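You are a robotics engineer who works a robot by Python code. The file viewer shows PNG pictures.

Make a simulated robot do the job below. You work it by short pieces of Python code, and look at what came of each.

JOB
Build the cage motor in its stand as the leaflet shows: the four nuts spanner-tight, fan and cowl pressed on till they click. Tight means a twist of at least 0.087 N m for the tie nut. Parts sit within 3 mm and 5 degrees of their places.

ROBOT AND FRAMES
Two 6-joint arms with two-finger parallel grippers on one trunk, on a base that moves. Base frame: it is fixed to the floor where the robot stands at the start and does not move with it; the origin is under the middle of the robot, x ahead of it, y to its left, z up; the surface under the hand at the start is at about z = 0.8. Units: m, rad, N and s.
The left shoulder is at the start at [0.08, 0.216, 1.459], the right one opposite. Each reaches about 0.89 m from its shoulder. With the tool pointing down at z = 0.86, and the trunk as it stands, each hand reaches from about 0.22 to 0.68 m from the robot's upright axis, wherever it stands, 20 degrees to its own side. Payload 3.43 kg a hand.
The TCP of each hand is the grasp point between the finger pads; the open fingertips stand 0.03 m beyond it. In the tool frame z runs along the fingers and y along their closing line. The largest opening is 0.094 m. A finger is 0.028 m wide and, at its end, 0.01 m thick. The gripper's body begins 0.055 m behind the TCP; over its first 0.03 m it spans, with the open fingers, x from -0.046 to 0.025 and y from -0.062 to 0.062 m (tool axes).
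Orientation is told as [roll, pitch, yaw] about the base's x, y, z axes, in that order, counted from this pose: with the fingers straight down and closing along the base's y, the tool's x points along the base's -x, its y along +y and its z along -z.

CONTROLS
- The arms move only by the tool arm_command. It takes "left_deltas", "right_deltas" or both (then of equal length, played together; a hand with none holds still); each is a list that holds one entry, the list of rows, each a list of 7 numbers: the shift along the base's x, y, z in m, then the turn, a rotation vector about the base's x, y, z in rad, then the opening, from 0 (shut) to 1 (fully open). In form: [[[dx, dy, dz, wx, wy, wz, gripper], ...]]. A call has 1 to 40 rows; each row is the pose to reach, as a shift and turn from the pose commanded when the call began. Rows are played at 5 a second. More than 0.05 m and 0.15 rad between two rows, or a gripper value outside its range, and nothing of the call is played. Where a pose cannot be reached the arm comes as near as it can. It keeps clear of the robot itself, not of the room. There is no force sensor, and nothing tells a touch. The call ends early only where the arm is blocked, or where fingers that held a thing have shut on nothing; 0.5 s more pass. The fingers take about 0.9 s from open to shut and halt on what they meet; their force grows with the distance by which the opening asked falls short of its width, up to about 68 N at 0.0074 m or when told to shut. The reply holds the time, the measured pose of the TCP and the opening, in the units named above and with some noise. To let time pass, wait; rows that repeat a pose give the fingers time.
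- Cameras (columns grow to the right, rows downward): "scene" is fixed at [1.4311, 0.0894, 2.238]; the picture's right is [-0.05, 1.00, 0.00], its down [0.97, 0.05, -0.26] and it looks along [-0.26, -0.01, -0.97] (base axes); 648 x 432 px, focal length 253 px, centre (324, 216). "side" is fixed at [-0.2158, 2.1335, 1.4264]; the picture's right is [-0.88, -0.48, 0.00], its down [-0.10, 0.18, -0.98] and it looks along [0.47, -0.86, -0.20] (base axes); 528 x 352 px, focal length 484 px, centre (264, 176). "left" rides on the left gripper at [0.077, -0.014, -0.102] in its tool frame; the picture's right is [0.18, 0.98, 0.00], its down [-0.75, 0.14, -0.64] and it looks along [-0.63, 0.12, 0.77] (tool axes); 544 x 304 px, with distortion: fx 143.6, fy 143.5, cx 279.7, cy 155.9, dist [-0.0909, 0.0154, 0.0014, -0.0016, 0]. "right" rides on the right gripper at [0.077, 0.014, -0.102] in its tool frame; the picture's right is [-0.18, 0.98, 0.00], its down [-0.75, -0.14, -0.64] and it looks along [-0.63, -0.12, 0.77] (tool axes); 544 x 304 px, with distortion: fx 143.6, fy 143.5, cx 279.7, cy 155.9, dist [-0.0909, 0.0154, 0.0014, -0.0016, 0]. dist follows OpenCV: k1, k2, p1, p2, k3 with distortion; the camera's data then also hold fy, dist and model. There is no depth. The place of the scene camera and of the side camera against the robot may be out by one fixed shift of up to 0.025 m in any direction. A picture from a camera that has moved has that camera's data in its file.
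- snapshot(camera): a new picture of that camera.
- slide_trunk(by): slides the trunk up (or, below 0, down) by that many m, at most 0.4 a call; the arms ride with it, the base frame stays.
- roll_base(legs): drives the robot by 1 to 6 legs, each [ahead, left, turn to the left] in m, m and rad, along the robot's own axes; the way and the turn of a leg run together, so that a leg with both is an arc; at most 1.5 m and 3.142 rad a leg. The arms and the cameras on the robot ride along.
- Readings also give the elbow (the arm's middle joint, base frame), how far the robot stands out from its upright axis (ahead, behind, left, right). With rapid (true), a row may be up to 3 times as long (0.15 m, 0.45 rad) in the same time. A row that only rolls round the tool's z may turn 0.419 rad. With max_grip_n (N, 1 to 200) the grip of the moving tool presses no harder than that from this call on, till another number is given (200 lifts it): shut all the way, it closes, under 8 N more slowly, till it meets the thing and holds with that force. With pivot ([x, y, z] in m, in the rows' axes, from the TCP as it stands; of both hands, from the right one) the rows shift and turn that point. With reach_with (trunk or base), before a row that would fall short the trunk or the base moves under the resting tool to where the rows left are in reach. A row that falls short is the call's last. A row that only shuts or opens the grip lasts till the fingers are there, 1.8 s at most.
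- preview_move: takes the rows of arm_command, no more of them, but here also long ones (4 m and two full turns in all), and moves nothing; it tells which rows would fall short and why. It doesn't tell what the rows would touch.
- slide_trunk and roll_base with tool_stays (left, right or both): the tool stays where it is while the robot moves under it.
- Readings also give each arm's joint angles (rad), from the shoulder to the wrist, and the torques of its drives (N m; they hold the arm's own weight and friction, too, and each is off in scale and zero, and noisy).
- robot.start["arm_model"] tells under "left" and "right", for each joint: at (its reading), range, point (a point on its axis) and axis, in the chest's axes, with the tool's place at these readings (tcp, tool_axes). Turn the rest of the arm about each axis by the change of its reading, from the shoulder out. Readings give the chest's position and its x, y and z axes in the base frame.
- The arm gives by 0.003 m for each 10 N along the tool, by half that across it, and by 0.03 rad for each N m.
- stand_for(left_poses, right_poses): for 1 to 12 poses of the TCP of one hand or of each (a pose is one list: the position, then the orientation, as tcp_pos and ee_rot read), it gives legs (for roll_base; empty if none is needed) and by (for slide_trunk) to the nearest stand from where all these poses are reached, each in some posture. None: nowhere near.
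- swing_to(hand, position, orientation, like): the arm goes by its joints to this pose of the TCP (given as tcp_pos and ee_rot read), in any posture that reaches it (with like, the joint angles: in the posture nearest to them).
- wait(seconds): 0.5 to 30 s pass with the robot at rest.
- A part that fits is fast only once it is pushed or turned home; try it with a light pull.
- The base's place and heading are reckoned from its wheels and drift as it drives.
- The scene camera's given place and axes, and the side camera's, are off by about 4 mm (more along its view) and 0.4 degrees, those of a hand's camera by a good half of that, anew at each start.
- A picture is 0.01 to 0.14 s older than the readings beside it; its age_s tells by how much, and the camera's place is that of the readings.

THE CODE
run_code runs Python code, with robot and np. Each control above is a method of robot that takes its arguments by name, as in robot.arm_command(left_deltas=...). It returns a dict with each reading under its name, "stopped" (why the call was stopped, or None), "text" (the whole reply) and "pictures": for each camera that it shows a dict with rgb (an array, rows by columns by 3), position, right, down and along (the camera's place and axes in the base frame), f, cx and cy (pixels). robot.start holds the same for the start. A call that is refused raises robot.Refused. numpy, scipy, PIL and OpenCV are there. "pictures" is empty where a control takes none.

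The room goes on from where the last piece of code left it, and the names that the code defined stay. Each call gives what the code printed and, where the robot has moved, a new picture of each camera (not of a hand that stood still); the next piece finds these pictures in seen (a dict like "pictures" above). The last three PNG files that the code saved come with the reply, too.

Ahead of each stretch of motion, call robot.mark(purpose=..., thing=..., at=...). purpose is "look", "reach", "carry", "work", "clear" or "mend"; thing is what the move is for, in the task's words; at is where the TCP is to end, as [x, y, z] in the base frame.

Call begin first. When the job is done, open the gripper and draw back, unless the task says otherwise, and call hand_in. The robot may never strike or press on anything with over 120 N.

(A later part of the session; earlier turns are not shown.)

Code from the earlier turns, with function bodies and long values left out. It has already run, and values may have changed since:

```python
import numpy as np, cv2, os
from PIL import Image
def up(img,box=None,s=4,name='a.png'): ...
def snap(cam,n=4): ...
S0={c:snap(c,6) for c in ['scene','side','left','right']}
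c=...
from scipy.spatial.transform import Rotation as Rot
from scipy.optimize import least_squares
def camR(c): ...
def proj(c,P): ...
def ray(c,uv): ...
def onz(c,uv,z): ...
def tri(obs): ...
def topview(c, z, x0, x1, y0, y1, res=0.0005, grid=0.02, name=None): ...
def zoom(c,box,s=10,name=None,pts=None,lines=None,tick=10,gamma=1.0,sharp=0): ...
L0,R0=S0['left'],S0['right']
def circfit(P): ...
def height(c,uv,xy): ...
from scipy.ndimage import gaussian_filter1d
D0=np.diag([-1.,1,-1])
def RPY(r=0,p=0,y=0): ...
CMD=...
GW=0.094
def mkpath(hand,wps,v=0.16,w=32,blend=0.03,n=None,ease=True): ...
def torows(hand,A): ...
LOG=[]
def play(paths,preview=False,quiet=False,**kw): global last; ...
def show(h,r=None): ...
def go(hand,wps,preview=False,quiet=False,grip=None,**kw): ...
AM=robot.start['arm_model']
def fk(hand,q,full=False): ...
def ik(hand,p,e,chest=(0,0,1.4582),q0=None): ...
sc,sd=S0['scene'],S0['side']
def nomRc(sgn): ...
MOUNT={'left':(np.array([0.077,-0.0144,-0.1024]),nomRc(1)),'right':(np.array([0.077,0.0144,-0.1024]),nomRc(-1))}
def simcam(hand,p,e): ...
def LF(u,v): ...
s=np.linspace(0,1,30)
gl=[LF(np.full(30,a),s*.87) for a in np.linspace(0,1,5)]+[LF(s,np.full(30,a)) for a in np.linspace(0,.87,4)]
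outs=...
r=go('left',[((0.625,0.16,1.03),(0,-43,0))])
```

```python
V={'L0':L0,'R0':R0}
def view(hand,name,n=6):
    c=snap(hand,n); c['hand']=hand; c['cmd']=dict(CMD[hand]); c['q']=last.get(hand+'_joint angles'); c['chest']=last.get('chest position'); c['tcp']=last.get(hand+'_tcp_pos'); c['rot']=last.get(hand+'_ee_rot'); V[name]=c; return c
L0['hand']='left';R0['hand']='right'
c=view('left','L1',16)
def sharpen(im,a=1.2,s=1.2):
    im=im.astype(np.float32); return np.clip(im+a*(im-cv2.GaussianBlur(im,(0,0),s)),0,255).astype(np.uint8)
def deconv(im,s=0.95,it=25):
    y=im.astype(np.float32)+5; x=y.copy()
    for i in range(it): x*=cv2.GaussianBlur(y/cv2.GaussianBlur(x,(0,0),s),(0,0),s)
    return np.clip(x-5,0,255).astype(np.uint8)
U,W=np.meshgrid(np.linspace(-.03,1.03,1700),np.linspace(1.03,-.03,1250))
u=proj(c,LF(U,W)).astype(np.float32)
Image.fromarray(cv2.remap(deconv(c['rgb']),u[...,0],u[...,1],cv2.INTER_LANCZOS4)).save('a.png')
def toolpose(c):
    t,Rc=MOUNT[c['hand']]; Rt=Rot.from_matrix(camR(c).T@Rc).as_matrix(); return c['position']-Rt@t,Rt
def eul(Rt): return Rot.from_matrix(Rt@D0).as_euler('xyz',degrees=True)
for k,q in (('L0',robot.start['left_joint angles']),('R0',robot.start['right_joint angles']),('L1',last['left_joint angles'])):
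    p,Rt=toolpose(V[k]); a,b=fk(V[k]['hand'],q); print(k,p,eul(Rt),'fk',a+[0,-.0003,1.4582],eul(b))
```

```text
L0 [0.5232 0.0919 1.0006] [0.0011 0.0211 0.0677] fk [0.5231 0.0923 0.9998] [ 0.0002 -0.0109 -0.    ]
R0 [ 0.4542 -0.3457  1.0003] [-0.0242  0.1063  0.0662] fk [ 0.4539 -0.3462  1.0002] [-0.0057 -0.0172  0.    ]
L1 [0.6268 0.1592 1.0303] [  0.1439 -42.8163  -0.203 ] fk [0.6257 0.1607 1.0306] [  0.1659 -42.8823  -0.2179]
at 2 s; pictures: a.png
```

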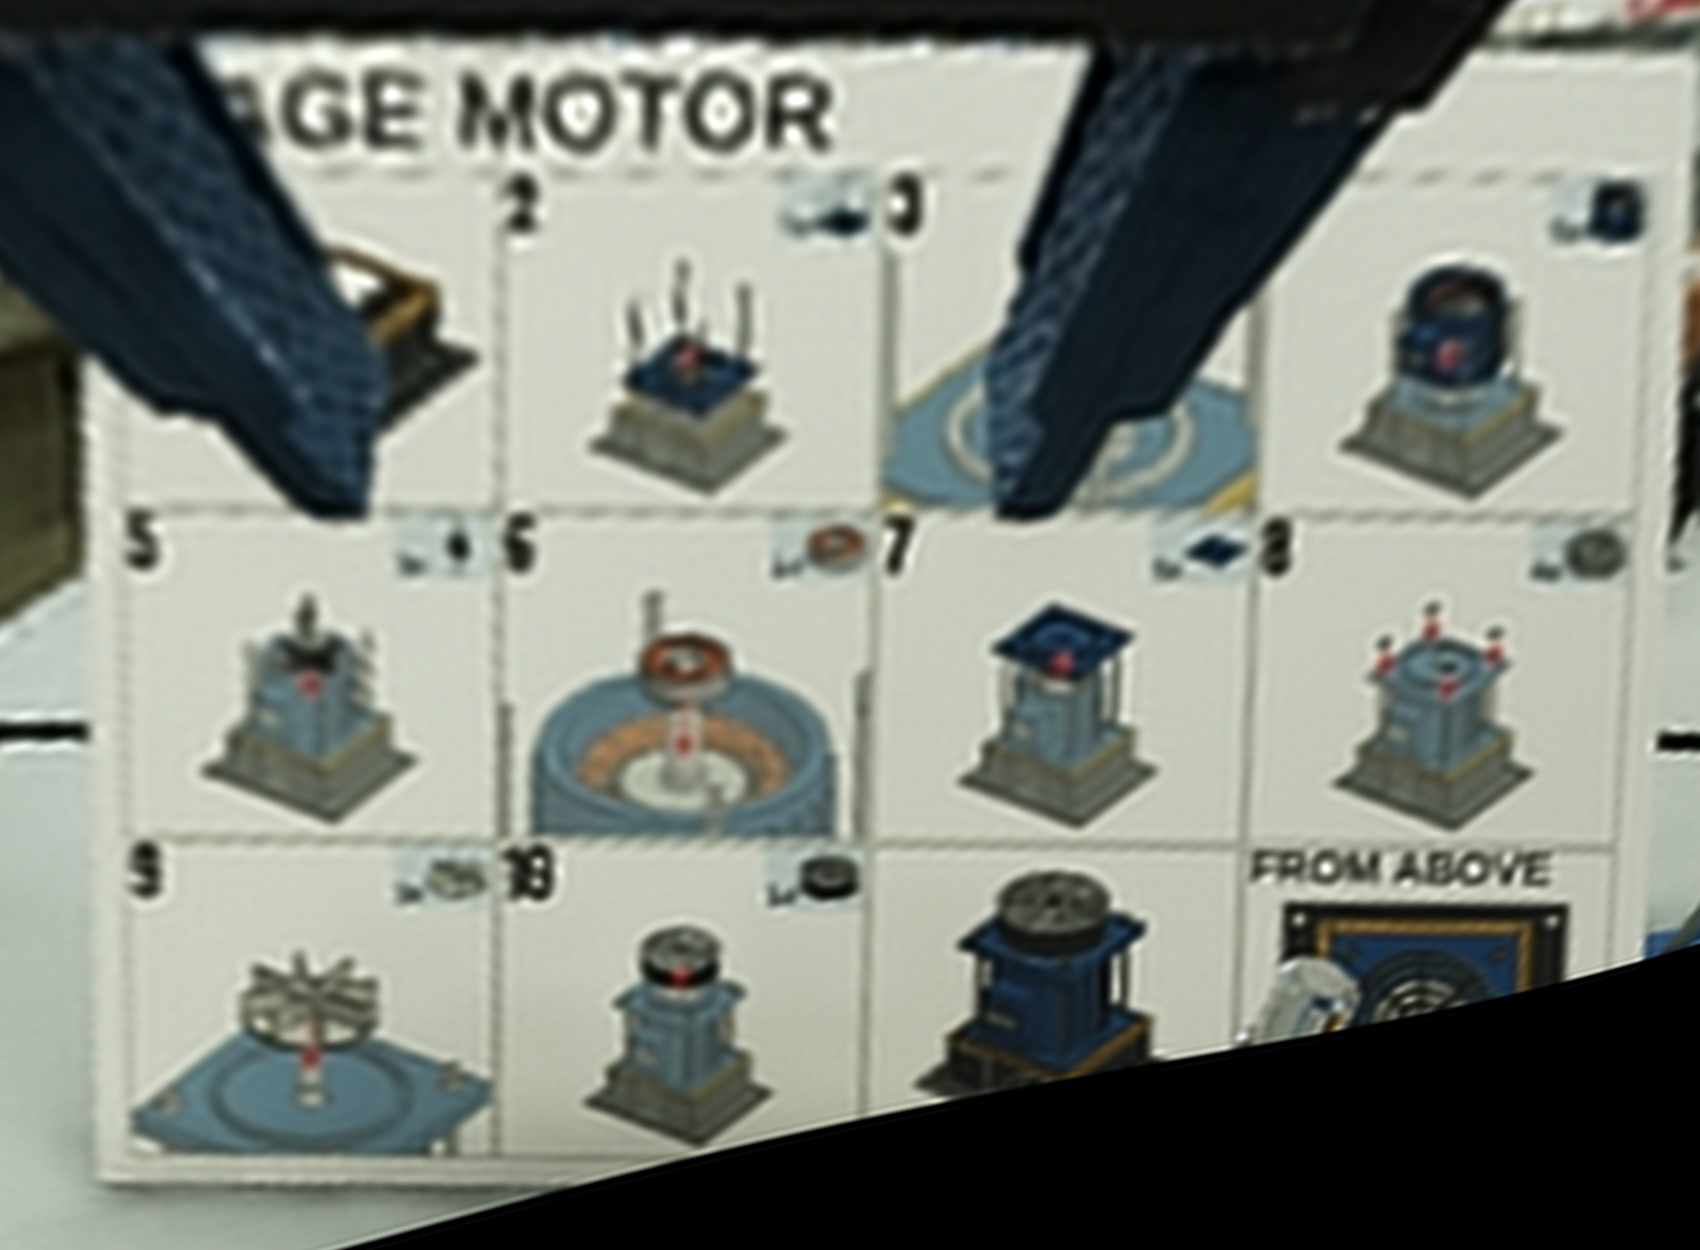

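```python
def zrange(hand,xy,e):
    zs=[z for z in np.arange(0.76,1.3,0.01) if ik(hand,(xy[0],xy[1],z),e)[0]]
    return (round(min(zs),2),round(max(zs),2)) if zs else None
for h,n,xy,e in [('right','shield',(0.667,-0.217),(0,0,10)),('right','bear1',(0.632,-0.328),(0,0,0)),('right','stand',(0.462,-0.08),(0,0,0)),('right','stand',(0.462,-0.08),(0,-20,0)),('right','stator',(0.468,-0.40),(0,0,0)),('right','span',(0.42,-0.548),(0,0,0)),('right','nut',(0.5,-0.26),(0,0,0)),('left','stand',(0.462,-0.08),(0,0,0)),('left','rotor',(0.574,0.073),(0,0,0)),('left','bear2',(0.402,0.105),(0,0,0)),('left','top',(0.41,0.217),(0,0,0)),('left','cowl',(0.5,0.375),(0,0,0))]:
    print(h,n,e,zrange(h,xy,e))
def toolcam(c):
    t,Rc=MOUNT[c['hand']]; d=dict(c); d.update(position=t,right=Rc[0],down=Rc[1],along=Rc[2]); return d
def box(x0,x1,y0,y1,z0,z1):
    P=lambda a,b:np.linspace(a,b,8); L=[]
    for y in (y0,y1):
        for z in (z0,z1): L.append(P((x0,y,z),(x1,y,z)))
    for x in (x0,x1):
        for z in (z0,z1): L.append(P((x,y0,z),(x,y1,z)))
        for y in (y0,y1): L.append(P((x,y,z0),(x,y,z1)))
    return L
def fingers(w): return box(-.014,.014,w/2,w/2+.01,-.03,.03)+box(-.014,.014,-w/2-.01,-w/2,-.03,.03)
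zoom(toolcam(V['L1']),(130,95,400,240),6,'a.png',lines=fingers(.094)+box(-.046,.025,-.062,.062,-.085,-.055),gamma=0.55,sharp=1)
zoom(toolcam(R0),(150,95,430,250),6,'b.png',lines=fingers(.094),gamma=0.55,sharp=1);
```

```text
right shield (0, 0, 10) (np.float64(0.91), np.float64(1.12))
right bear1 (0, 0, 0) (np.float64(0.87), np.float64(1.09))
right stand (0, 0, 0) (np.float64(0.76), np.float64(1.0))
right stand (0, -20, 0) (np.float64(0.76), np.float64(1.1))
right stator (0, 0, 0) (np.float64(0.76), np.float64(1.01))
right span (0, 0, 0) (np.float64(0.77), np.float64(1.03))
right nut (0, 0, 0) (np.float64(0.76), np.float64(1.0))
left stand (0, 0, 0) (np.float64(0.77), np.float64(1.03))
left rotor (0, 0, 0) (np.float64(0.81), np.float64(1.05))
left bear2 (0, 0, 0) (np.float64(0.76), np.float64(0.99))
left top (0, 0, 0) (np.float64(0.76), np.float64(0.99))
left cowl (0, 0, 0) (np.float64(0.76), np.float64(1.02))
at 2 s; pictures: a.png, b.png
```

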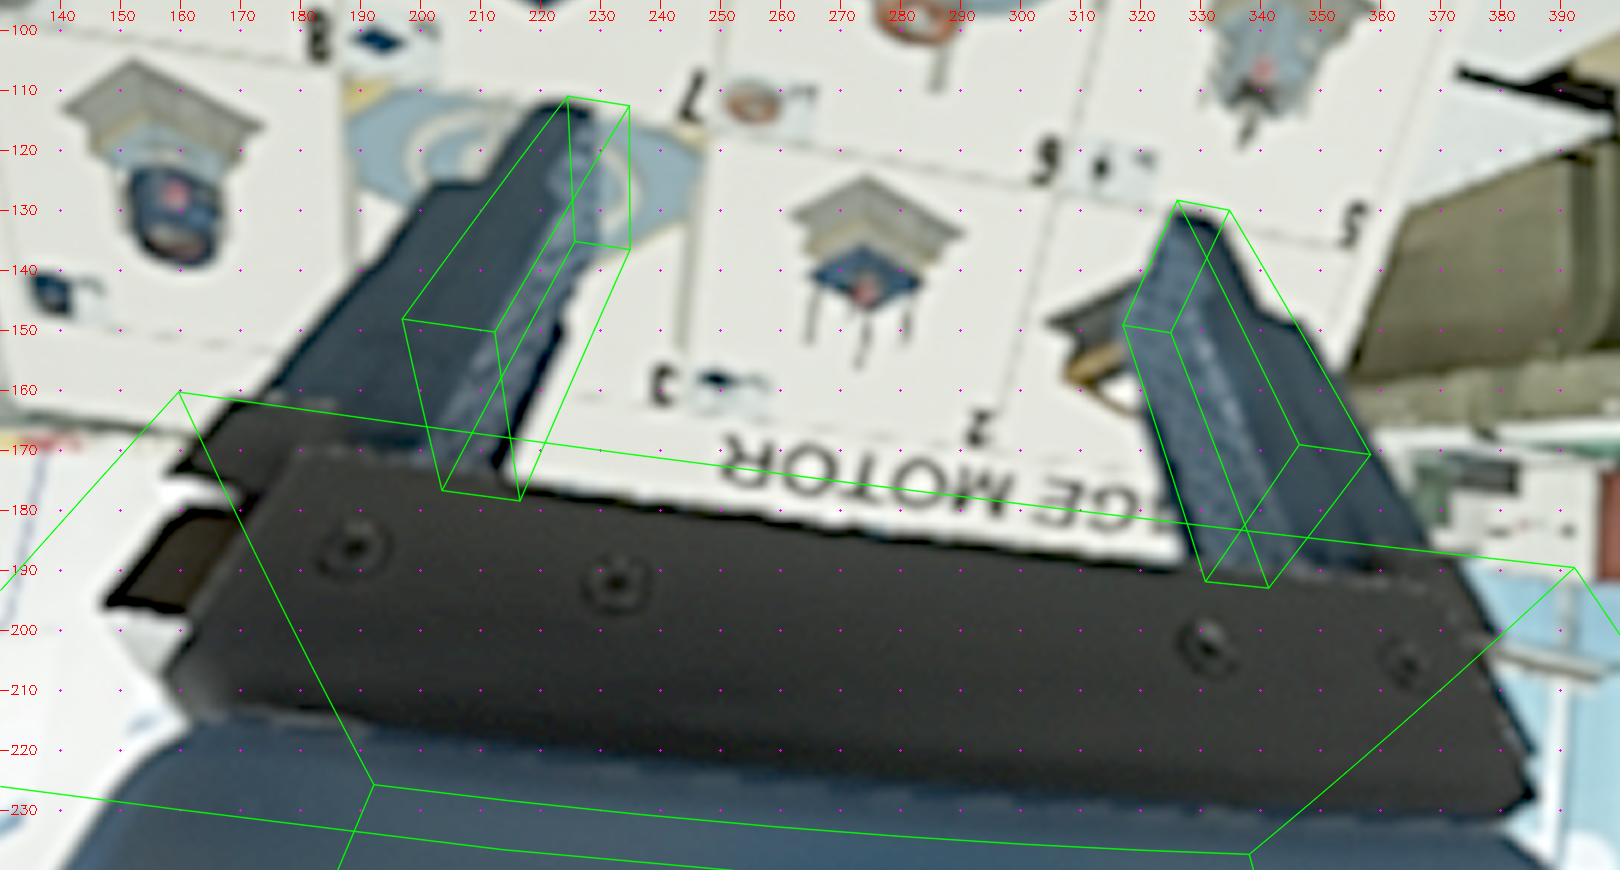

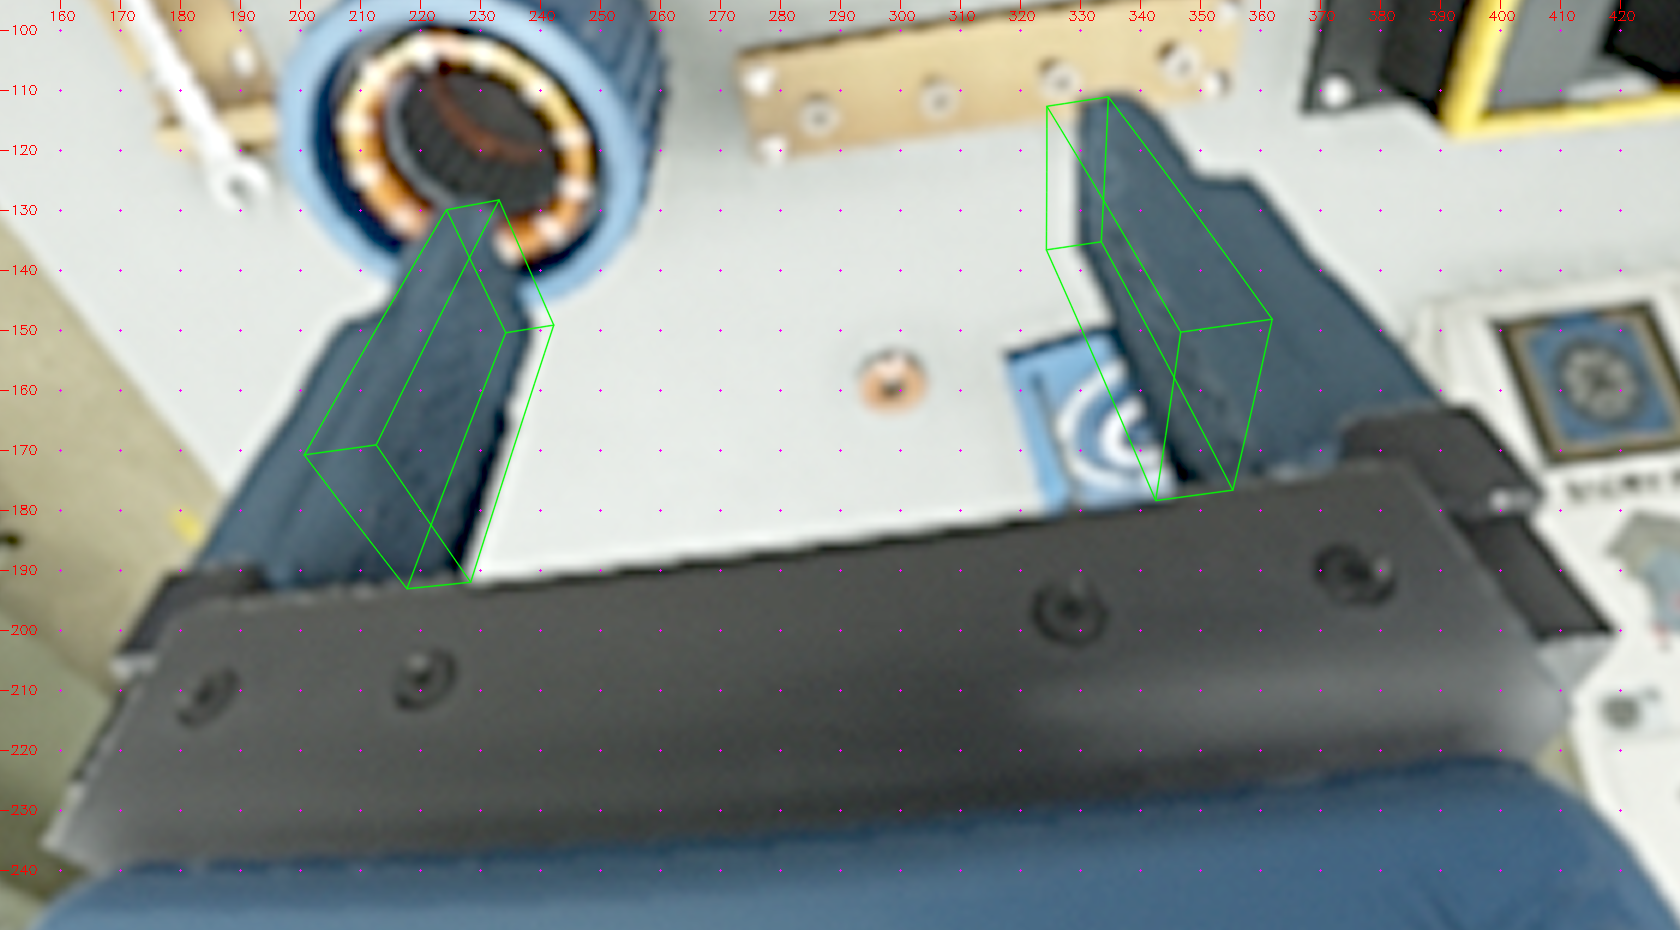

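```python
robot.mark(purpose='reach',thing='end shield with the tie rods',at=[0.667,-0.218,0.99])
play({'right':mkpath('right',[((0.667,-0.218,0.99),(0,0,10),0.062)]),'left':mkpath('left',[((0.45,0.125,0.99),(0,0,0))],n=11)})
view('right','R1');view('left','L2')
zoom(V['R1'],(150,0,420,190),6,'a.png',sharp=1)
zoom(V['L2'],(0,0,280,190),6,'b.png',sharp=1)
for k in ('R1','L2'):
    p,Rt=toolpose(V[k]); a,b=fk(V[k]['hand'],V[k]['q']); print(k,p,eul(Rt),'fk',a+V[k]['chest'],eul(b))
```

```text
t 5.2 right cmd [ 0.667 -0.218  0.99 ] [ 0.  0. 10.] d(mm) [ 0.8 -0.2  1.5] rot [-0.11  0.17 10.03] open 0.0618 tau [-0.17, 18.66, -0.15, 7.22, 0.06, -0.21, 0.07]
t 5.2 left cmd [0.45  0.125 0.99 ] [0. 0. 0.] d(mm) [ 0.5 -0.9  1.2] rot [ 0.06  0.   -0.06] open 0.0941 tau [0.06, 11.61, -0.68, 5.96, 0.12, -0.11, 0.08]
R1 [ 0.6676 -0.217   0.9916] [-0.0443  0.3264  9.963 ] fk [ 0.6673 -0.2181  0.9914] [-0.0885  0.1737 10.1336]
L2 [0.4509 0.124  0.9896] [-0.0877  0.1703 -0.0029] fk [0.4498 0.1253 0.9901] [0.0137 0.045  0.0003]
at 5 s; pictures: scene, right, left, side, a.png, b.png
```

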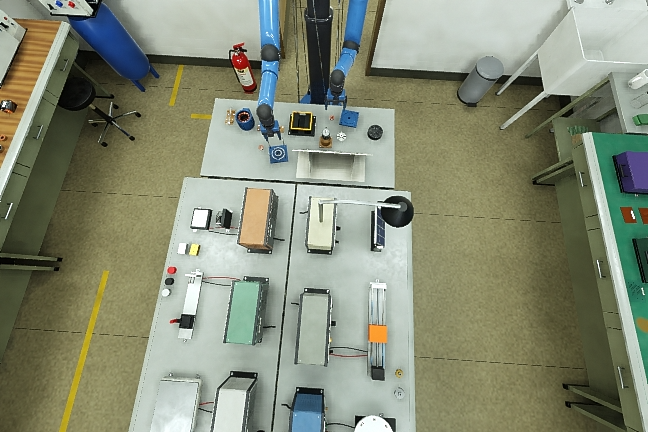

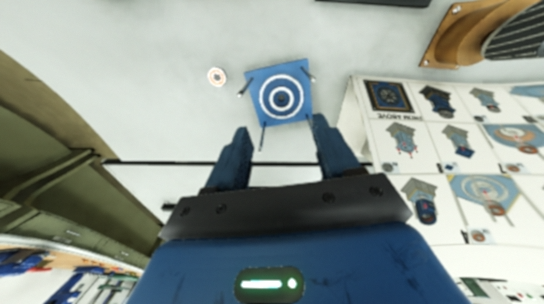

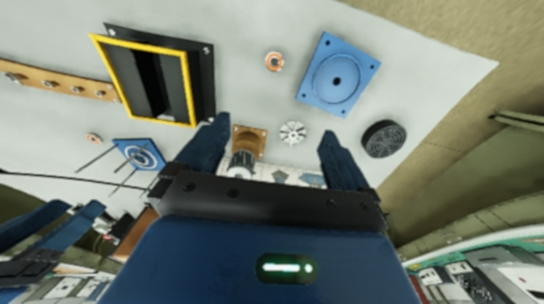

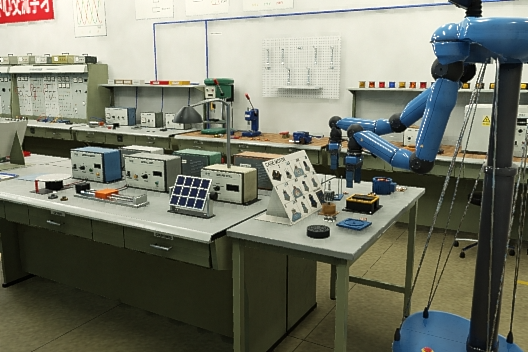

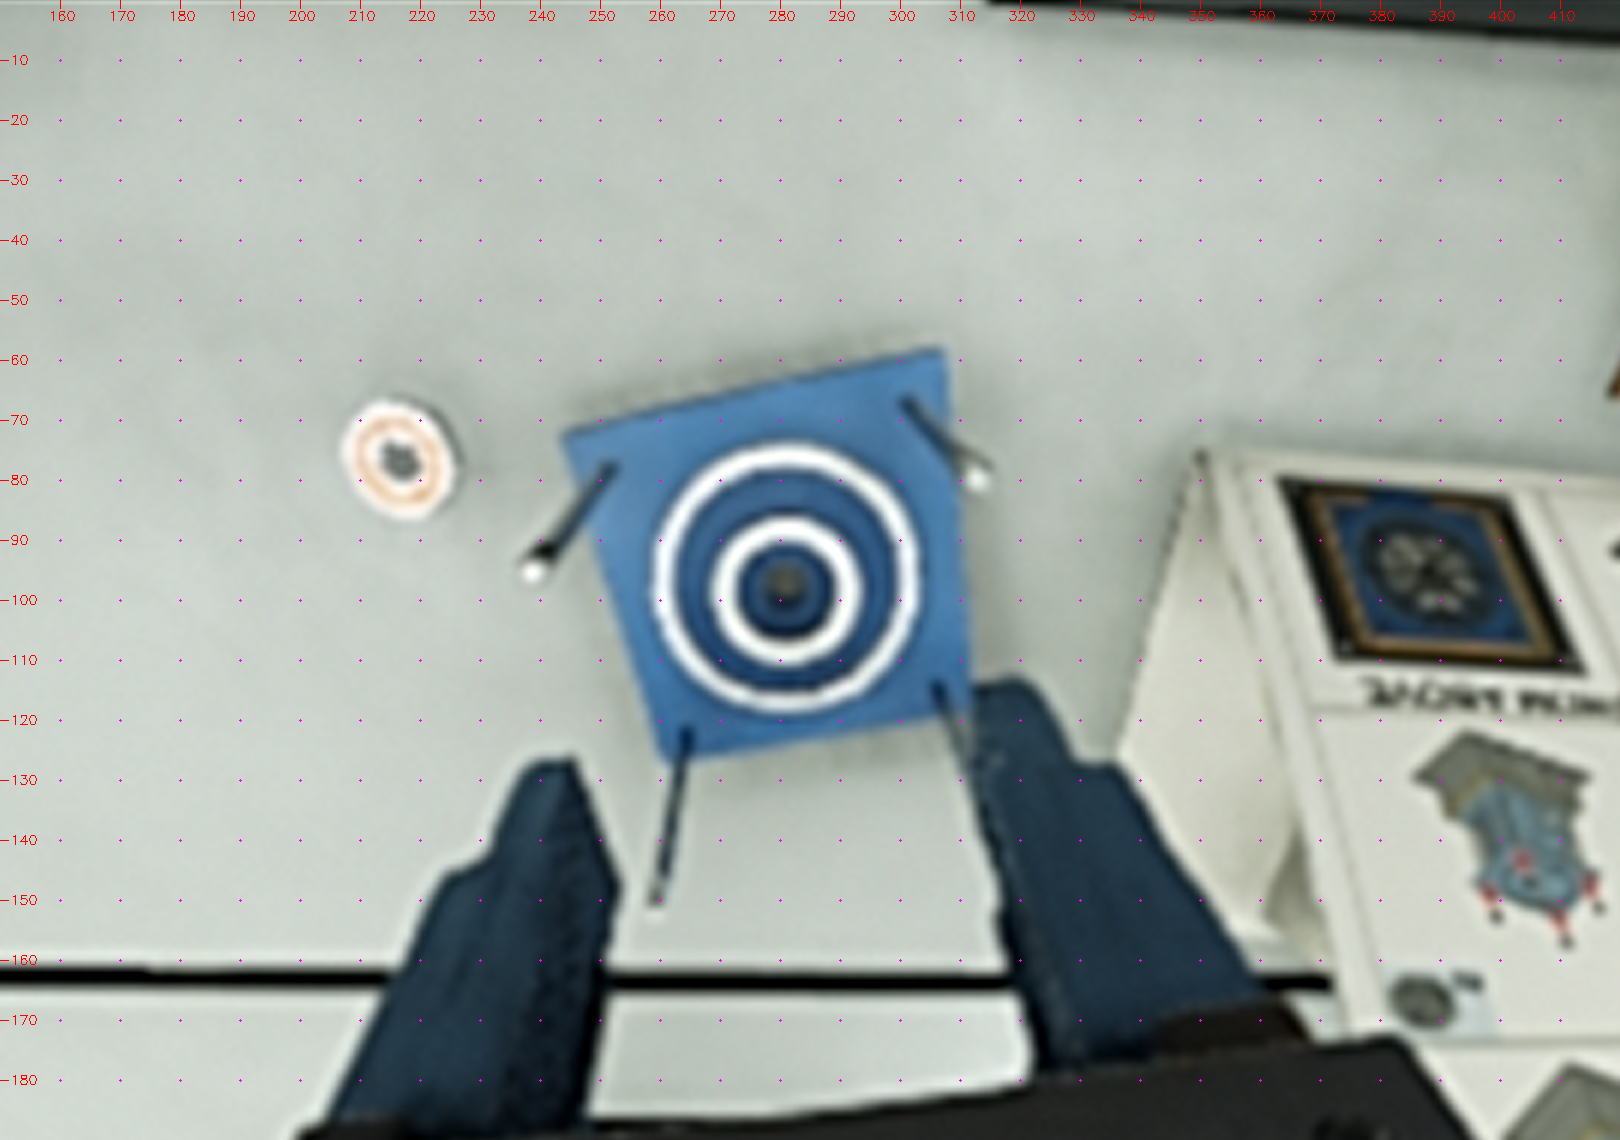

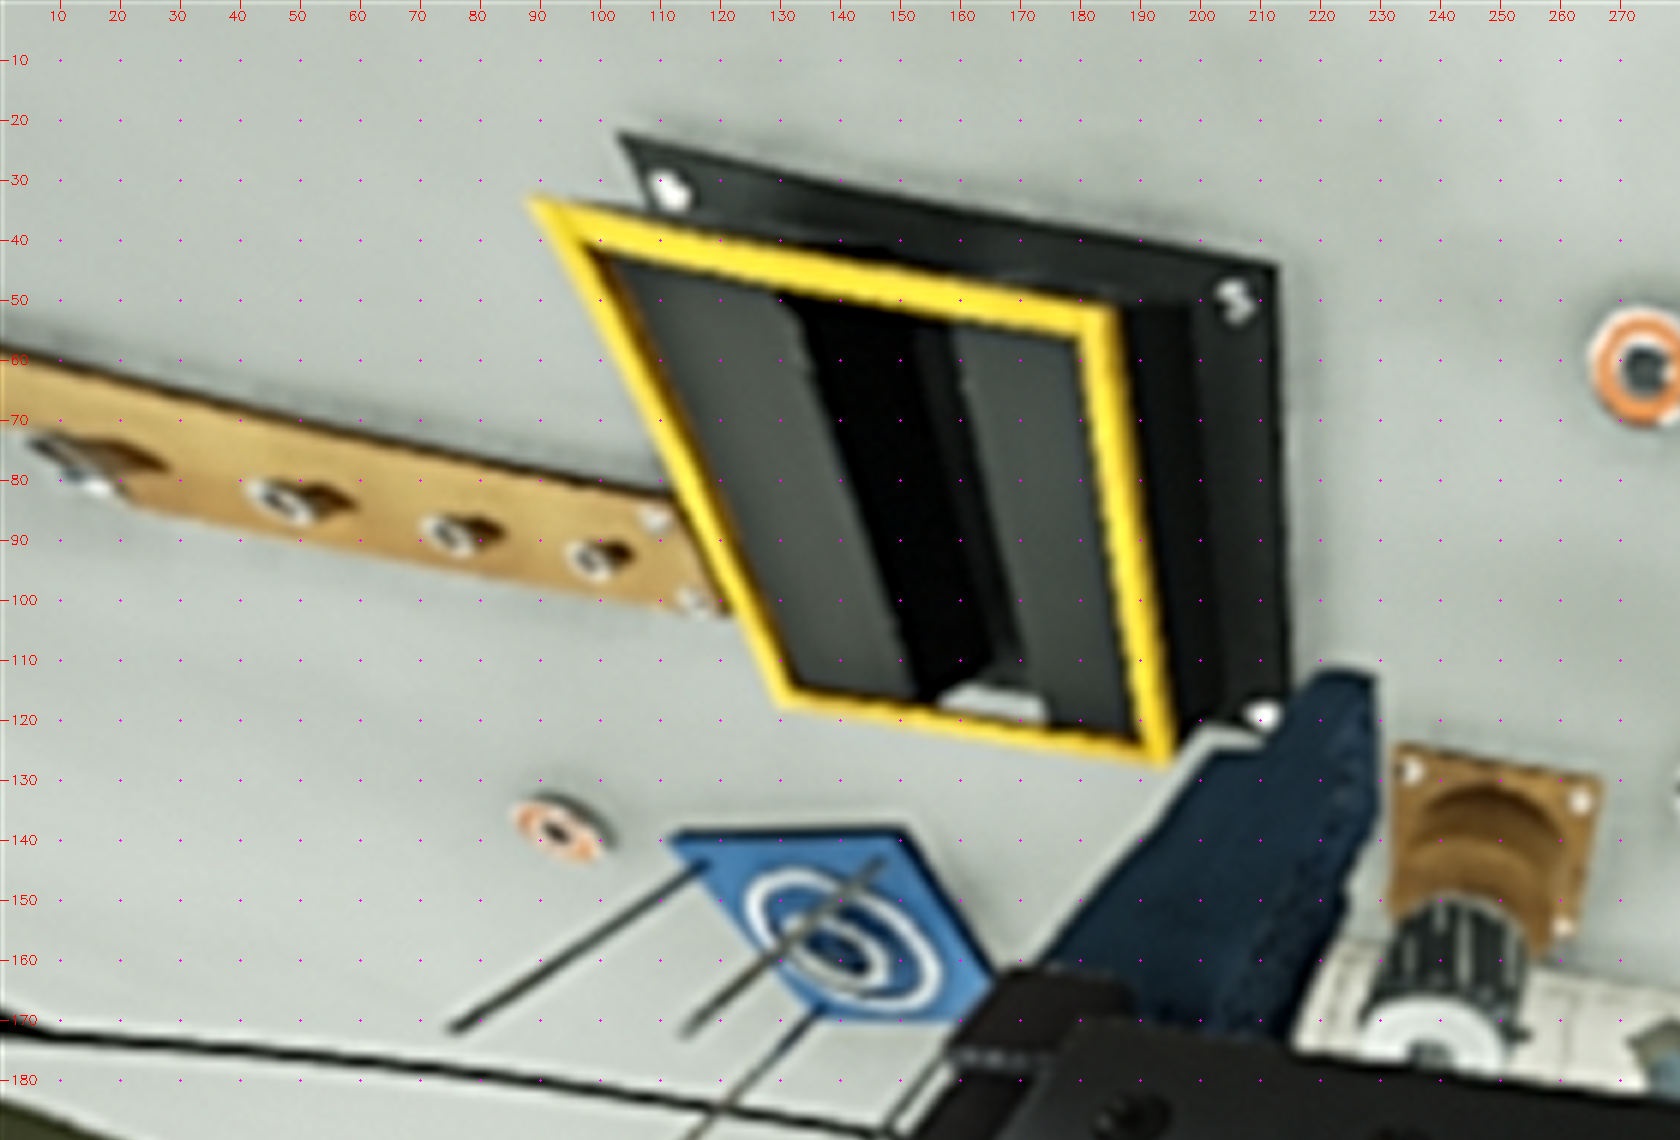

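```python
from scipy.ndimage import map_coordinates
class PD(dict):
    used=None
    def __getitem__(s,k):
        if s.used is not None: s.used.add(k)
        return dict.__getitem__(s,k)
PAR=PD(); PRI={}; OBS={}
def par(pre,**kw):
    for k,v in kw.items():
        m,s=v if isinstance(v,tuple) else (v,0.01)
        PAR[pre+'.'+k]=float(m); PRI[pre+'.'+k]=(float(m),s)
K6=['x','y','z','a','b','c']
for h in ('left','right'): par('m'+h,**{k:(0,0.0025 if i<3 else 0.005) for i,k in enumerate(K6)})
par('cam',du=(0,0.4),dv=(0,0.4),bias=(0.0,0.15))
par('armL',x=(0,.001),y=(0,.001),z=(0,.001))
def rv(v): return cv2.Rodrigues(np.array(v,float))[0]
def addview(n):
    c=V[n]; p,Rt=toolpose(c)
    if c.get('q') is not None:
        a,b=fk(c['hand'],c['q']); a=a+c['chest']
        p=0.3*p+0.2*np.array(c['tcp'])+0.5*a; Rt=Rot.from_matrix([Rt,b]).mean([.4,.6]).as_matrix()
    c['T']=(p,Rt); par('v'+n,**{k:(0,0.0005 if i<3 else 0.0012) for i,k in enumerate(K6)})
def vtool(n,P=PAR):
    c=V[n]; p,Rt=c['T']; d=[P['v'+n+'.'+k] for k in K6]; p=p+d[:3]
    if c['hand']=='left': p=p+[P['armL.'+k] for k in 'xyz']
    return p,rv(d[3:])@Rt
def vcam(n,P=PAR,tool=False):
    c=V[n]; h=c['hand']; t,Rc=MOUNT[h]; m=[P['m'+h+'.'+k] for k in K6]
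    t=t+m[:3]; Rc=Rc@rv(m[3:]).T
    p,Rt=(np.zeros(3),np.eye(3)) if tool else vtool(n,P)
    A=Rc@Rt.T
    return dict(rgb=c['rgb'],f=c['f'],fy=c['fy'],dist=c['dist'],cx=c['cx']+P['cam.du'],cy=c['cy']+P['cam.dv'],position=p+Rt@t,right=A[0],down=A[1],along=A[2],hand=h)
def val(P,a): return P[a] if isinstance(a,str) else (a(P) if callable(a) else a)
def pose(pre,x,y,z,yaw=0,tilt=1e-5,syaw=0.2,s=0.01): par(pre,x=(x,s),y=(y,s),z=(z,s),c=(np.radians(yaw),syaw),a=(0,tilt),b=(0,tilt))
def place(P,o,X):
    R=rv([P[o+'.a'],P[o+'.b'],0])@rv([0,0,P[o+'.c']]); return X@R.T+[P[o+'.x'],P[o+'.y'],P[o+'.z']]
def circ(o,r,z,cx=0,cy=0):
    def f(P,s):
        rr=val(P,r); a=2*np.pi*s; return place(P,o,np.stack([val(P,cx)+rr*np.cos(a),val(P,cy)+rr*np.sin(a),np.full_like(a,val(P,z))],-1))
    return f
def rect(o,hx,hy,z,cx=0,cy=0):
    # s: 0-.25 side +x, .25-.5 side +y, .5-.75 side -x, .75-1 side -y
    def f(P,s):
        a,b=val(P,hx),val(P,hy); k=np.arange(5)/4
        return place(P,o,np.stack([val(P,cx)+np.interp(s,k,[a,a,-a,-a,a]),val(P,cy)+np.interp(s,k,[-b,b,b,-b,-b]),np.full_like(s,val(P,z))],-1))
    return f
def pnt(o,x=0,y=0,z=0): return lambda P,s:place(P,o,np.array([[val(P,x),val(P,y),val(P,z)]],float))
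def sides(ids,n=14,m=0.08): return np.concatenate([(i+np.linspace(m,1-m,n))/4 for i in ids])
def arc(a0=0,a1=360,n=36): return np.linspace(a0,a1,n,endpoint=(a1-a0)<360)/360
GRAY=(.33,.34,.33); RED=(1,0,0); BLUE=(0,0,1); YEL=(.5,.5,-1); BLU=(-1,0,1)
def edge(name,vn,f,s,ch=GRAY,pol=1,rng=2.5,thr=6,sig=0.25,tool=False):
    """pol=+1: channel is higher on the inner (left-hand, seen from above) side"""
    OBS[vn+':'+name]=o=dict(v=vn,f=f,s0=np.asarray(s,float),ch=ch,pol=pol,rng=rng,thr=thr,sig=sig,tool=tool,kind='e'); detect(o); return o
def detect(o,rng=None):
    c=vcam(o['v'],tool=o['tool']); s=o['s0']; rng=rng or o['rng']
    u=proj(c,o['f'](PAR,s)); t=proj(c,o['f'](PAR,s+1e-4))-u; t/=np.linalg.norm(t,axis=1,keepdims=True)+1e-15
    nn=np.stack([t[:,1],-t[:,0]],1)  # inner side
    im=c['rgb'].astype(float)@np.array(o['ch']); d=np.arange(-rng-.5,rng+.5001,0.1)
    q=u[:,None]+nn[:,None]*d[None,:,None]
    pr=sum(map_coordinates(im,[q[...,1]+k*t[:,1:2],q[...,0]+k*t[:,0:1]],order=3,mode='nearest') for k in (-.5,0,.5))/3
    g=(pr[:,10:]-pr[:,:-10])*o['pol']; dd=d[5:-5]; k=g.argmax(1); ii=np.arange(len(k))
    ok=(k>0)&(k<len(dd)-1)&(g.max(1)>o['thr'])&(u[:,0]>2)&(u[:,0]<541)&(u[:,1]>2)&(u[:,1]<301)
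    if ok.sum(): ok&=g.max(1)>0.45*np.median(g.max(1)[ok])
    k=np.clip(k,1,len(dd)-2); off=dd[k]+0.05*(g[ii,k-1]-g[ii,k+1])/(g[ii,k-1]-2*g[ii,k]+g[ii,k+1]-1e-9)
    o.update(s=s[ok],uv=(u+nn*off[:,None])[ok],n=nn[ok])
def point(name,vn,f,uv,sig=0.4,tool=False): OBS[vn+':'+name]=dict(v=vn,f=f,s=np.zeros(1),uv=np.array([uv],float),sig=sig,tool=tool,kind='p')
def resid(o,P=PAR):
    if o['kind']=='c': return np.atleast_1d(o['f'](P))
    if len(o['s'])==0: return np.zeros(0)
    e=proj(vcam(o['v'],P,o['tool']),o['f'](P,o['s']))-o['uv']
    if o['kind']=='p': return e.ravel()
    return (e*o['n']).sum(1)-(P['cam.bias']*o['pol'] if min(o['ch'])>=0 else 0)
SIG={}
def solve(free=None,only=None,it=4,redetect=True,verbose=False):
    obs={k:o for k,o in OBS.items() if only is None or any(a in k for a in only)}
    for i in range(it):
        blocks=[]; names={}
        for k,o in obs.items():
            if redetect and i in (1,2) and o['kind']=='e' and not o.get('done'): detect(o,None if i==1 else min(o['rng'],1.5))
            PAR.used=set(); r=resid(o); us=[a for a in PAR.used if PRI[a][1]>2e-5 and (free is None or any(a.startswith(f) for f in free))]; PAR.used=None
            if not len(r) or not us: continue
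            J=np.zeros((len(r),len(us)))
            for j,a in enumerate(us):
                x=PAR[a]; PAR[a]=x+1e-6; J[:,j]=(resid(o)-r)/1e-6; PAR[a]=x; names.setdefault(a,len(names))
            sg=o['sig']; w=1/np.sqrt(1+(r/(sg*(6 if i==0 else 2)))**2)/sg
            if o['kind']=='e': w=w*min(1,np.sqrt(16/len(r)))
            if o['kind']=='c': w=np.full(len(r),1/sg)
            blocks.append((us,J*w[:,None],r*w))
        N=len(names); H=np.zeros((N,N)); g=np.zeros(N)
        for us,J,r in blocks:
            ix=[names[a] for a in us]; H[np.ix_(ix,ix)]+=J.T@J; g[ix]+=J.T@r
        for a,j in names.items():
            m,s=PRI[a]; H[j,j]+=1/s**2; g[j]+=(PAR[a]-m)/s**2
        Cv=np.linalg.inv(H); dx=-Cv@g
        for a,j in names.items(): PAR[a]+=dx[j]; SIG[a]=np.sqrt(Cv[j,j])
    if verbose:
        print('; '.join('%s n%d %.2f'%(k,len(resid(o)),np.sqrt(np.mean(resid(o)**2)) if len(resid(o)) else 0) for k,o in obs.items() if verbose is True or any(a in k for a in verbose)))
def rep(*pres):
    for p in pres:
        print(p,' '.join('%s=%.2f(%.2f)'%((k.split('.')[1],)+tuple(np.array([PAR[k],SIG.get(k,0)])*(57.296 if k.split('.')[1] in ('a','b','c') else 1 if p=='cam' else 1000))) for k in PAR if k.startswith(p+'.') and PRI[k][1]>2e-5))
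def overlay(vn,box,s=8,name='a.png',extra=None,gamma=1.0,sharp=1):
    c=vcam(vn); o=zoom(c,box,s,lines=extra,gamma=gamma,sharp=sharp)
    for k,ob in OBS.items():
        if ob.get('v')!=vn or not len(ob['s']): continue
        m=proj(vcam(vn,tool=ob['tool']),ob['f'](PAR,ob['s']))
        for a,b in zip(m,ob['uv']):
            cv2.circle(o,tuple(np.round((a-box[:2])*s).astype(int)),2,(0,255,0),-1); cv2.circle(o,tuple(np.round((b-box[:2])*s).astype(int)),1,(255,0,0),-1)
    if name: Image.fromarray(o).save(name)
    return o
for k,h in (('L0','left'),('R0','right')): V[k].update(q=robot.start[h+'_joint angles'],chest=robot.start['chest position'],tcp=robot.start[h+'_tcp_pos'])
for n in V: addview(n)
def look(hand,name,n=6):
    view(hand,name,n); addview(name); return V[name]
# rod shield (origin: plate top centre)
par('B',hs=0.055,rs=0.0435,rh=0.101,so=0.042,si=0.036,sh=(0.004,0.003),bo=0.023,bi=0.016,bh=(0.010,0.005),th=(0.007,0.003))
pose('B0',0.6732,-0.2165,0.817,10)
def shieldobs(vn,o,sd=(0,1,2,3),tool=False,rng=2.0,boss=True):
    edge(o+'so',vn,circ(o,'B.so','B.sh'),arc(),RED,1,rng,tool=tool); edge(o+'si',vn,circ(o,'B.si','B.sh'),arc(),RED,-1,rng,tool=tool)
    if boss: edge(o+'bo',vn,circ(o,'B.bo','B.bh'),arc(n=24),RED,1,rng,tool=tool); edge(o+'bi',vn,circ(o,'B.bi','B.bh'),arc(n=24),RED,-1,rng,tool=tool)
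    boxobs(vn,o,'pl','B.hs','B.hs',0,lambda P:-P['B.th'],sd,BLU,1,tool=tool)
def boxobs(vn,o,nm,hx,hy,zt,zb,sd,ch,pol,tool=False,rng=2.5,m=0.08):
    # outline of a box: a side that faces the camera shows its lower edge
    cp=rv([0,0,-PAR[o+'.c']])@(vcam(vn,tool=tool)['position']-[PAR[o+'.'+k] for k in 'xyz']); a,b=val(PAR,hx),val(PAR,hy)
    fc=[cp[0]>a,cp[1]>b,cp[0]<-a,cp[1]<-b]
    for i in sd: edge(o+nm+str(i),vn,rect(o,hx,hy,zb if fc[i] else zt),sides([i],m=m),ch,pol,rng,tool=tool)
def rod(o,i,z='B.rh'):
    sx,sy=[(1,1),(-1,1),(-1,-1),(1,-1)][i]; return pnt(o,lambda P:sx*P['B.rs'],lambda P:sy*P['B.rs'],z)
for vn in ('L0','L2','R1'): shieldobs(vn,'B0')
point('B0tip1','R1',rod('B0',1),(312.8,79.9)); point('B0tip2','R1',rod('B0',2),(238.8,95.0)); point('B0tip3','R1',rod('B0',3),(259.1,151.2),0.7)
point('B0tip2','L0',rod('B0',2),(68.3,142.6),.8); point('B0tip1','L0',rod('B0',1),(113.3,142),.8)
# stand (origin: rim top centre)
par('S',ho=0.063,hi=0.056,rt=(0.006,0.003),px=0.073,py=0.085,pz=-0.048,pt=(0.005,0.003))
pose('S0',0.462,-0.080,0.863,0)
def standobs(vn,so=(0,1,2,3),si=(0,1,2,3),sp=(),rng=3):
    o='S0'; boxobs(vn,o,'ro','S.ho','S.ho',0,lambda P:-P['S.rt'],so,YEL,1,rng=rng)
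    cp=vcam(vn)['position']-[PAR[o+'.'+k] for k in 'xyz']; a=PAR['S.hi']; hid=[cp[0]>a,cp[1]>a,cp[0]<-a,cp[1]<-a]
    for i in si:
        if hid[i]: edge(o+'ri'+str(i),vn,rect(o,'S.hi','S.hi',0),sides([i]),RED,-1,rng)
        else: edge(o+'ri'+str(i),vn,rect(o,'S.hi','S.hi',0),sides([i]),(0,1,0),-1,rng,sig=0.5)
    boxobs(vn,o,'bp','S.px','S.py','S.pz',lambda P:P['S.pz']-P['S.pt'],sp,GRAY,-1,rng=rng+1)
standobs('R0',sp=(2,3)); standobs('L2',sp=(1,2)); standobs('L0',(0,1,3),(0,1,3),(1,))
par('G',ro=0.016,ri=0.006,h=(0.010,0.002))
pose('G1',0.6326,-0.3278,0.818,syaw=1e-5); pose('G2',0.4022,0.1053,0.819,syaw=1e-5)
def blob(vn,uv,r=3,ch=GRAY,pol=1):
    im=V[vn]['rgb'].astype(float)@np.array(ch)*pol; uv=np.array(uv,float)
    for i in range(6):
        g=np.arange(-r,r+.01,.25); X,Y=np.meshgrid(g,g); m=X*X+Y*Y<=r*r
        z=map_coordinates(im,[Y[m]+uv[1],X[m]+uv[0]],order=3); w=np.clip(z-(0.5*z.max()+0.5*np.percentile(z,25)),0,None)
        uv=uv+[(w*X[m]).sum()/w.sum(),(w*Y[m]).sum()/w.sum()]
    return uv
for vn,uv in (('L0',(90.5,112.5)),('R0',(298.7,159.4)),('R1',(216.3,77.0)),('L2',(92.7,138.9))): point('G1c',vn,pnt('G1'),uv)
for vn,uv in (('L0',(303.4,12.9)),('L2',(274,61.7))): point('G2c',vn,pnt('G2'),uv)
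pose('ps1',0.5408,0.04,0.817,syaw=1e-5)
for vn,uv in (('L0',(252.3,97.5)),('L2',(235.4,128.3)),('R1',(456,9.5))): point('ps1',vn,pnt('ps1'),blob(vn,uv,4 if vn=='R1' else 3,BLUE),0.6)
solve(verbose=True,it=5); rep('mleft','mright','cam','armL','B','B0','S','S0','G1','G2','ps1',*['v'+k for k in V])
overlay('R1',(190,45,330,160),10,'a.png'); overlay('L2',(60,10,230,190),7,'b.png'); overlay('R0',(350,0,544,130),8,'c.png');
```

```text
L0:B0so n34 0.19; L0:B0si n31 0.21; L0:B0bo n24 0.31; L0:B0bi n24 0.25; L0:B0pl0 n14 0.31; L0:B0pl1 n14 0.11; L0:B0pl2 n14 0.05; L0:B0pl3 n13 0.24; L2:B0so n33 0.31; L2:B0si n28 0.14; L2:B0bo n19 0.22; L2:B0bi n24 0.29; L2:B0pl0 n11 0.28; L2:B0pl1 n12 0.31; L2:B0pl2 n14 0.20; L2:B0pl3 n13 0.36; R1:B0so n36 0.18; R1:B0si n36 0.09; R1:B0bo n24 0.18; R1:B0bi n24 0.23; R1:B0pl0 n14 0.15; R1:B0pl1 n13 0.22; R1:B0pl2 n14 0.13; R1:B0pl3 n13 0.11; R1:B0tip1 n2 0.13; R1:B0tip2 n2 0.19; R1:B0tip3 n2 0.44; L0:B0tip2 n2 1.00; L0:B0tip1 n2 0.95; R0:S0ro0 n14 0.16; R0:S0ro1 n14 0.25; R0:S0ro2 n14 0.29; R0:S0ro3 n14 0.10; R0:S0ri0 n14 0.30; R0:S0ri1 n14 0.16; R0:S0ri2 n14 0.17; R0:S0ri3 n14 0.10; R0:S0bp2 n14 0.12; R0:S0bp3 n14 0.09; L2:S0ro0 n14 0.09; L2:S0ro1 n14 0.14; L2:S0ro2 n14 0.25; L2:S0ro3 n14 0.23; L2:S0ri0 n14 0.39; L2:S0ri1 n14 0.12; L2:S0ri2 n14 0.16; L2:S0ri3 n14 0.18; L2:S0bp1 n13 0.15; L2:S0bp2 n14 0.11; L0:S0ro0 n14 0.10; L0:S0ro1 n13 0.17; L0:S0ro3 n10 0.17; L0:S0ri0 n14 0.31; L0:S0ri1 n13 0.10; L0:S0ri3 n10 0.15; L0:S0bp1 n13 0.12; L0:G1c n2 0.16; R0:G1c n2 0.34; R1:G1c n2 0.28; L2:G1c n2 0.02; L0:G2c n2 0.22; L2:G2c n2 0.27; L0:ps1 n2 0.40; L2:ps1 n2 0.39; R1:ps1 n2 0.26
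mleft x=1.77(1.78) y=1.25(1.73) z=-2.76(1.78) a=-0.04(0.10) b=0.03(0.11) c=-0.26(0.17)
mright x=-0.88(1.81) y=-0.87(1.94) z=2.47(1.75) a=-0.17(0.09) b=0.12(0.12) c=0.30(0.17)
cam du=-0.41(0.21) dv=-0.60(0.27) bias=0.57(0.06)
armL x=-0.28(0.96) y=0.20(0.96) z=0.44(0.96)
B hs=55.19(0.28) rs=43.68(0.31) rh=100.96(0.92) so=40.34(0.23) si=36.07(0.22) sh=4.68(0.23) bo=21.37(0.18) bi=15.96(0.18) bh=9.17(0.24) th=3.53(0.40)
B0 x=675.71(2.02) y=-215.55(1.99) z=816.83(2.13) c=10.45(0.19)
S ho=62.25(0.22) hi=56.61(0.22) rt=6.03(0.22) px=75.00(0.29) py=85.62(0.46) pz=-47.61(2.97) pt=4.97(2.87)
S0 x=463.68(1.72) y=-80.86(1.68) z=862.93(1.88) c=-1.30(0.17)
G1 x=635.82(2.12) y=-329.06(2.25) z=816.57(2.19)
G2 x=399.76(1.81) y=108.28(1.77) z=819.00(3.43)
ps1 x=544.69(1.83) y=44.42(1.87) z=813.94(2.26)
vL0 x=-0.04(0.39) y=-0.28(0.38) z=-0.23(0.41) a=0.02(0.06) b=0.04(0.06) c=0.02(0.05)
vR0 x=0.22(0.47) y=0.03(0.47) z=0.33(0.46) a=0.01(0.06) b=0.01(0.06) c=0.03(0.06)
vL1 x=0.00(0.00) y=0.00(0.00) z=0.00(0.00) a=0.00(0.00) b=0.00(0.00) c=0.00(0.00)
vR1 x=-0.17(0.47) y=-0.10(0.47) z=-0.43(0.46) a=-0.00(0.06) b=-0.01(0.07) c=-0.05(0.06)
vL2 x=-0.03(0.39) y=0.34(0.39) z=0.34(0.41) a=-0.02(0.06) b=-0.04(0.06) c=-0.01(0.05)
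at 5 s; pictures: a.png, b.png, c.png
```

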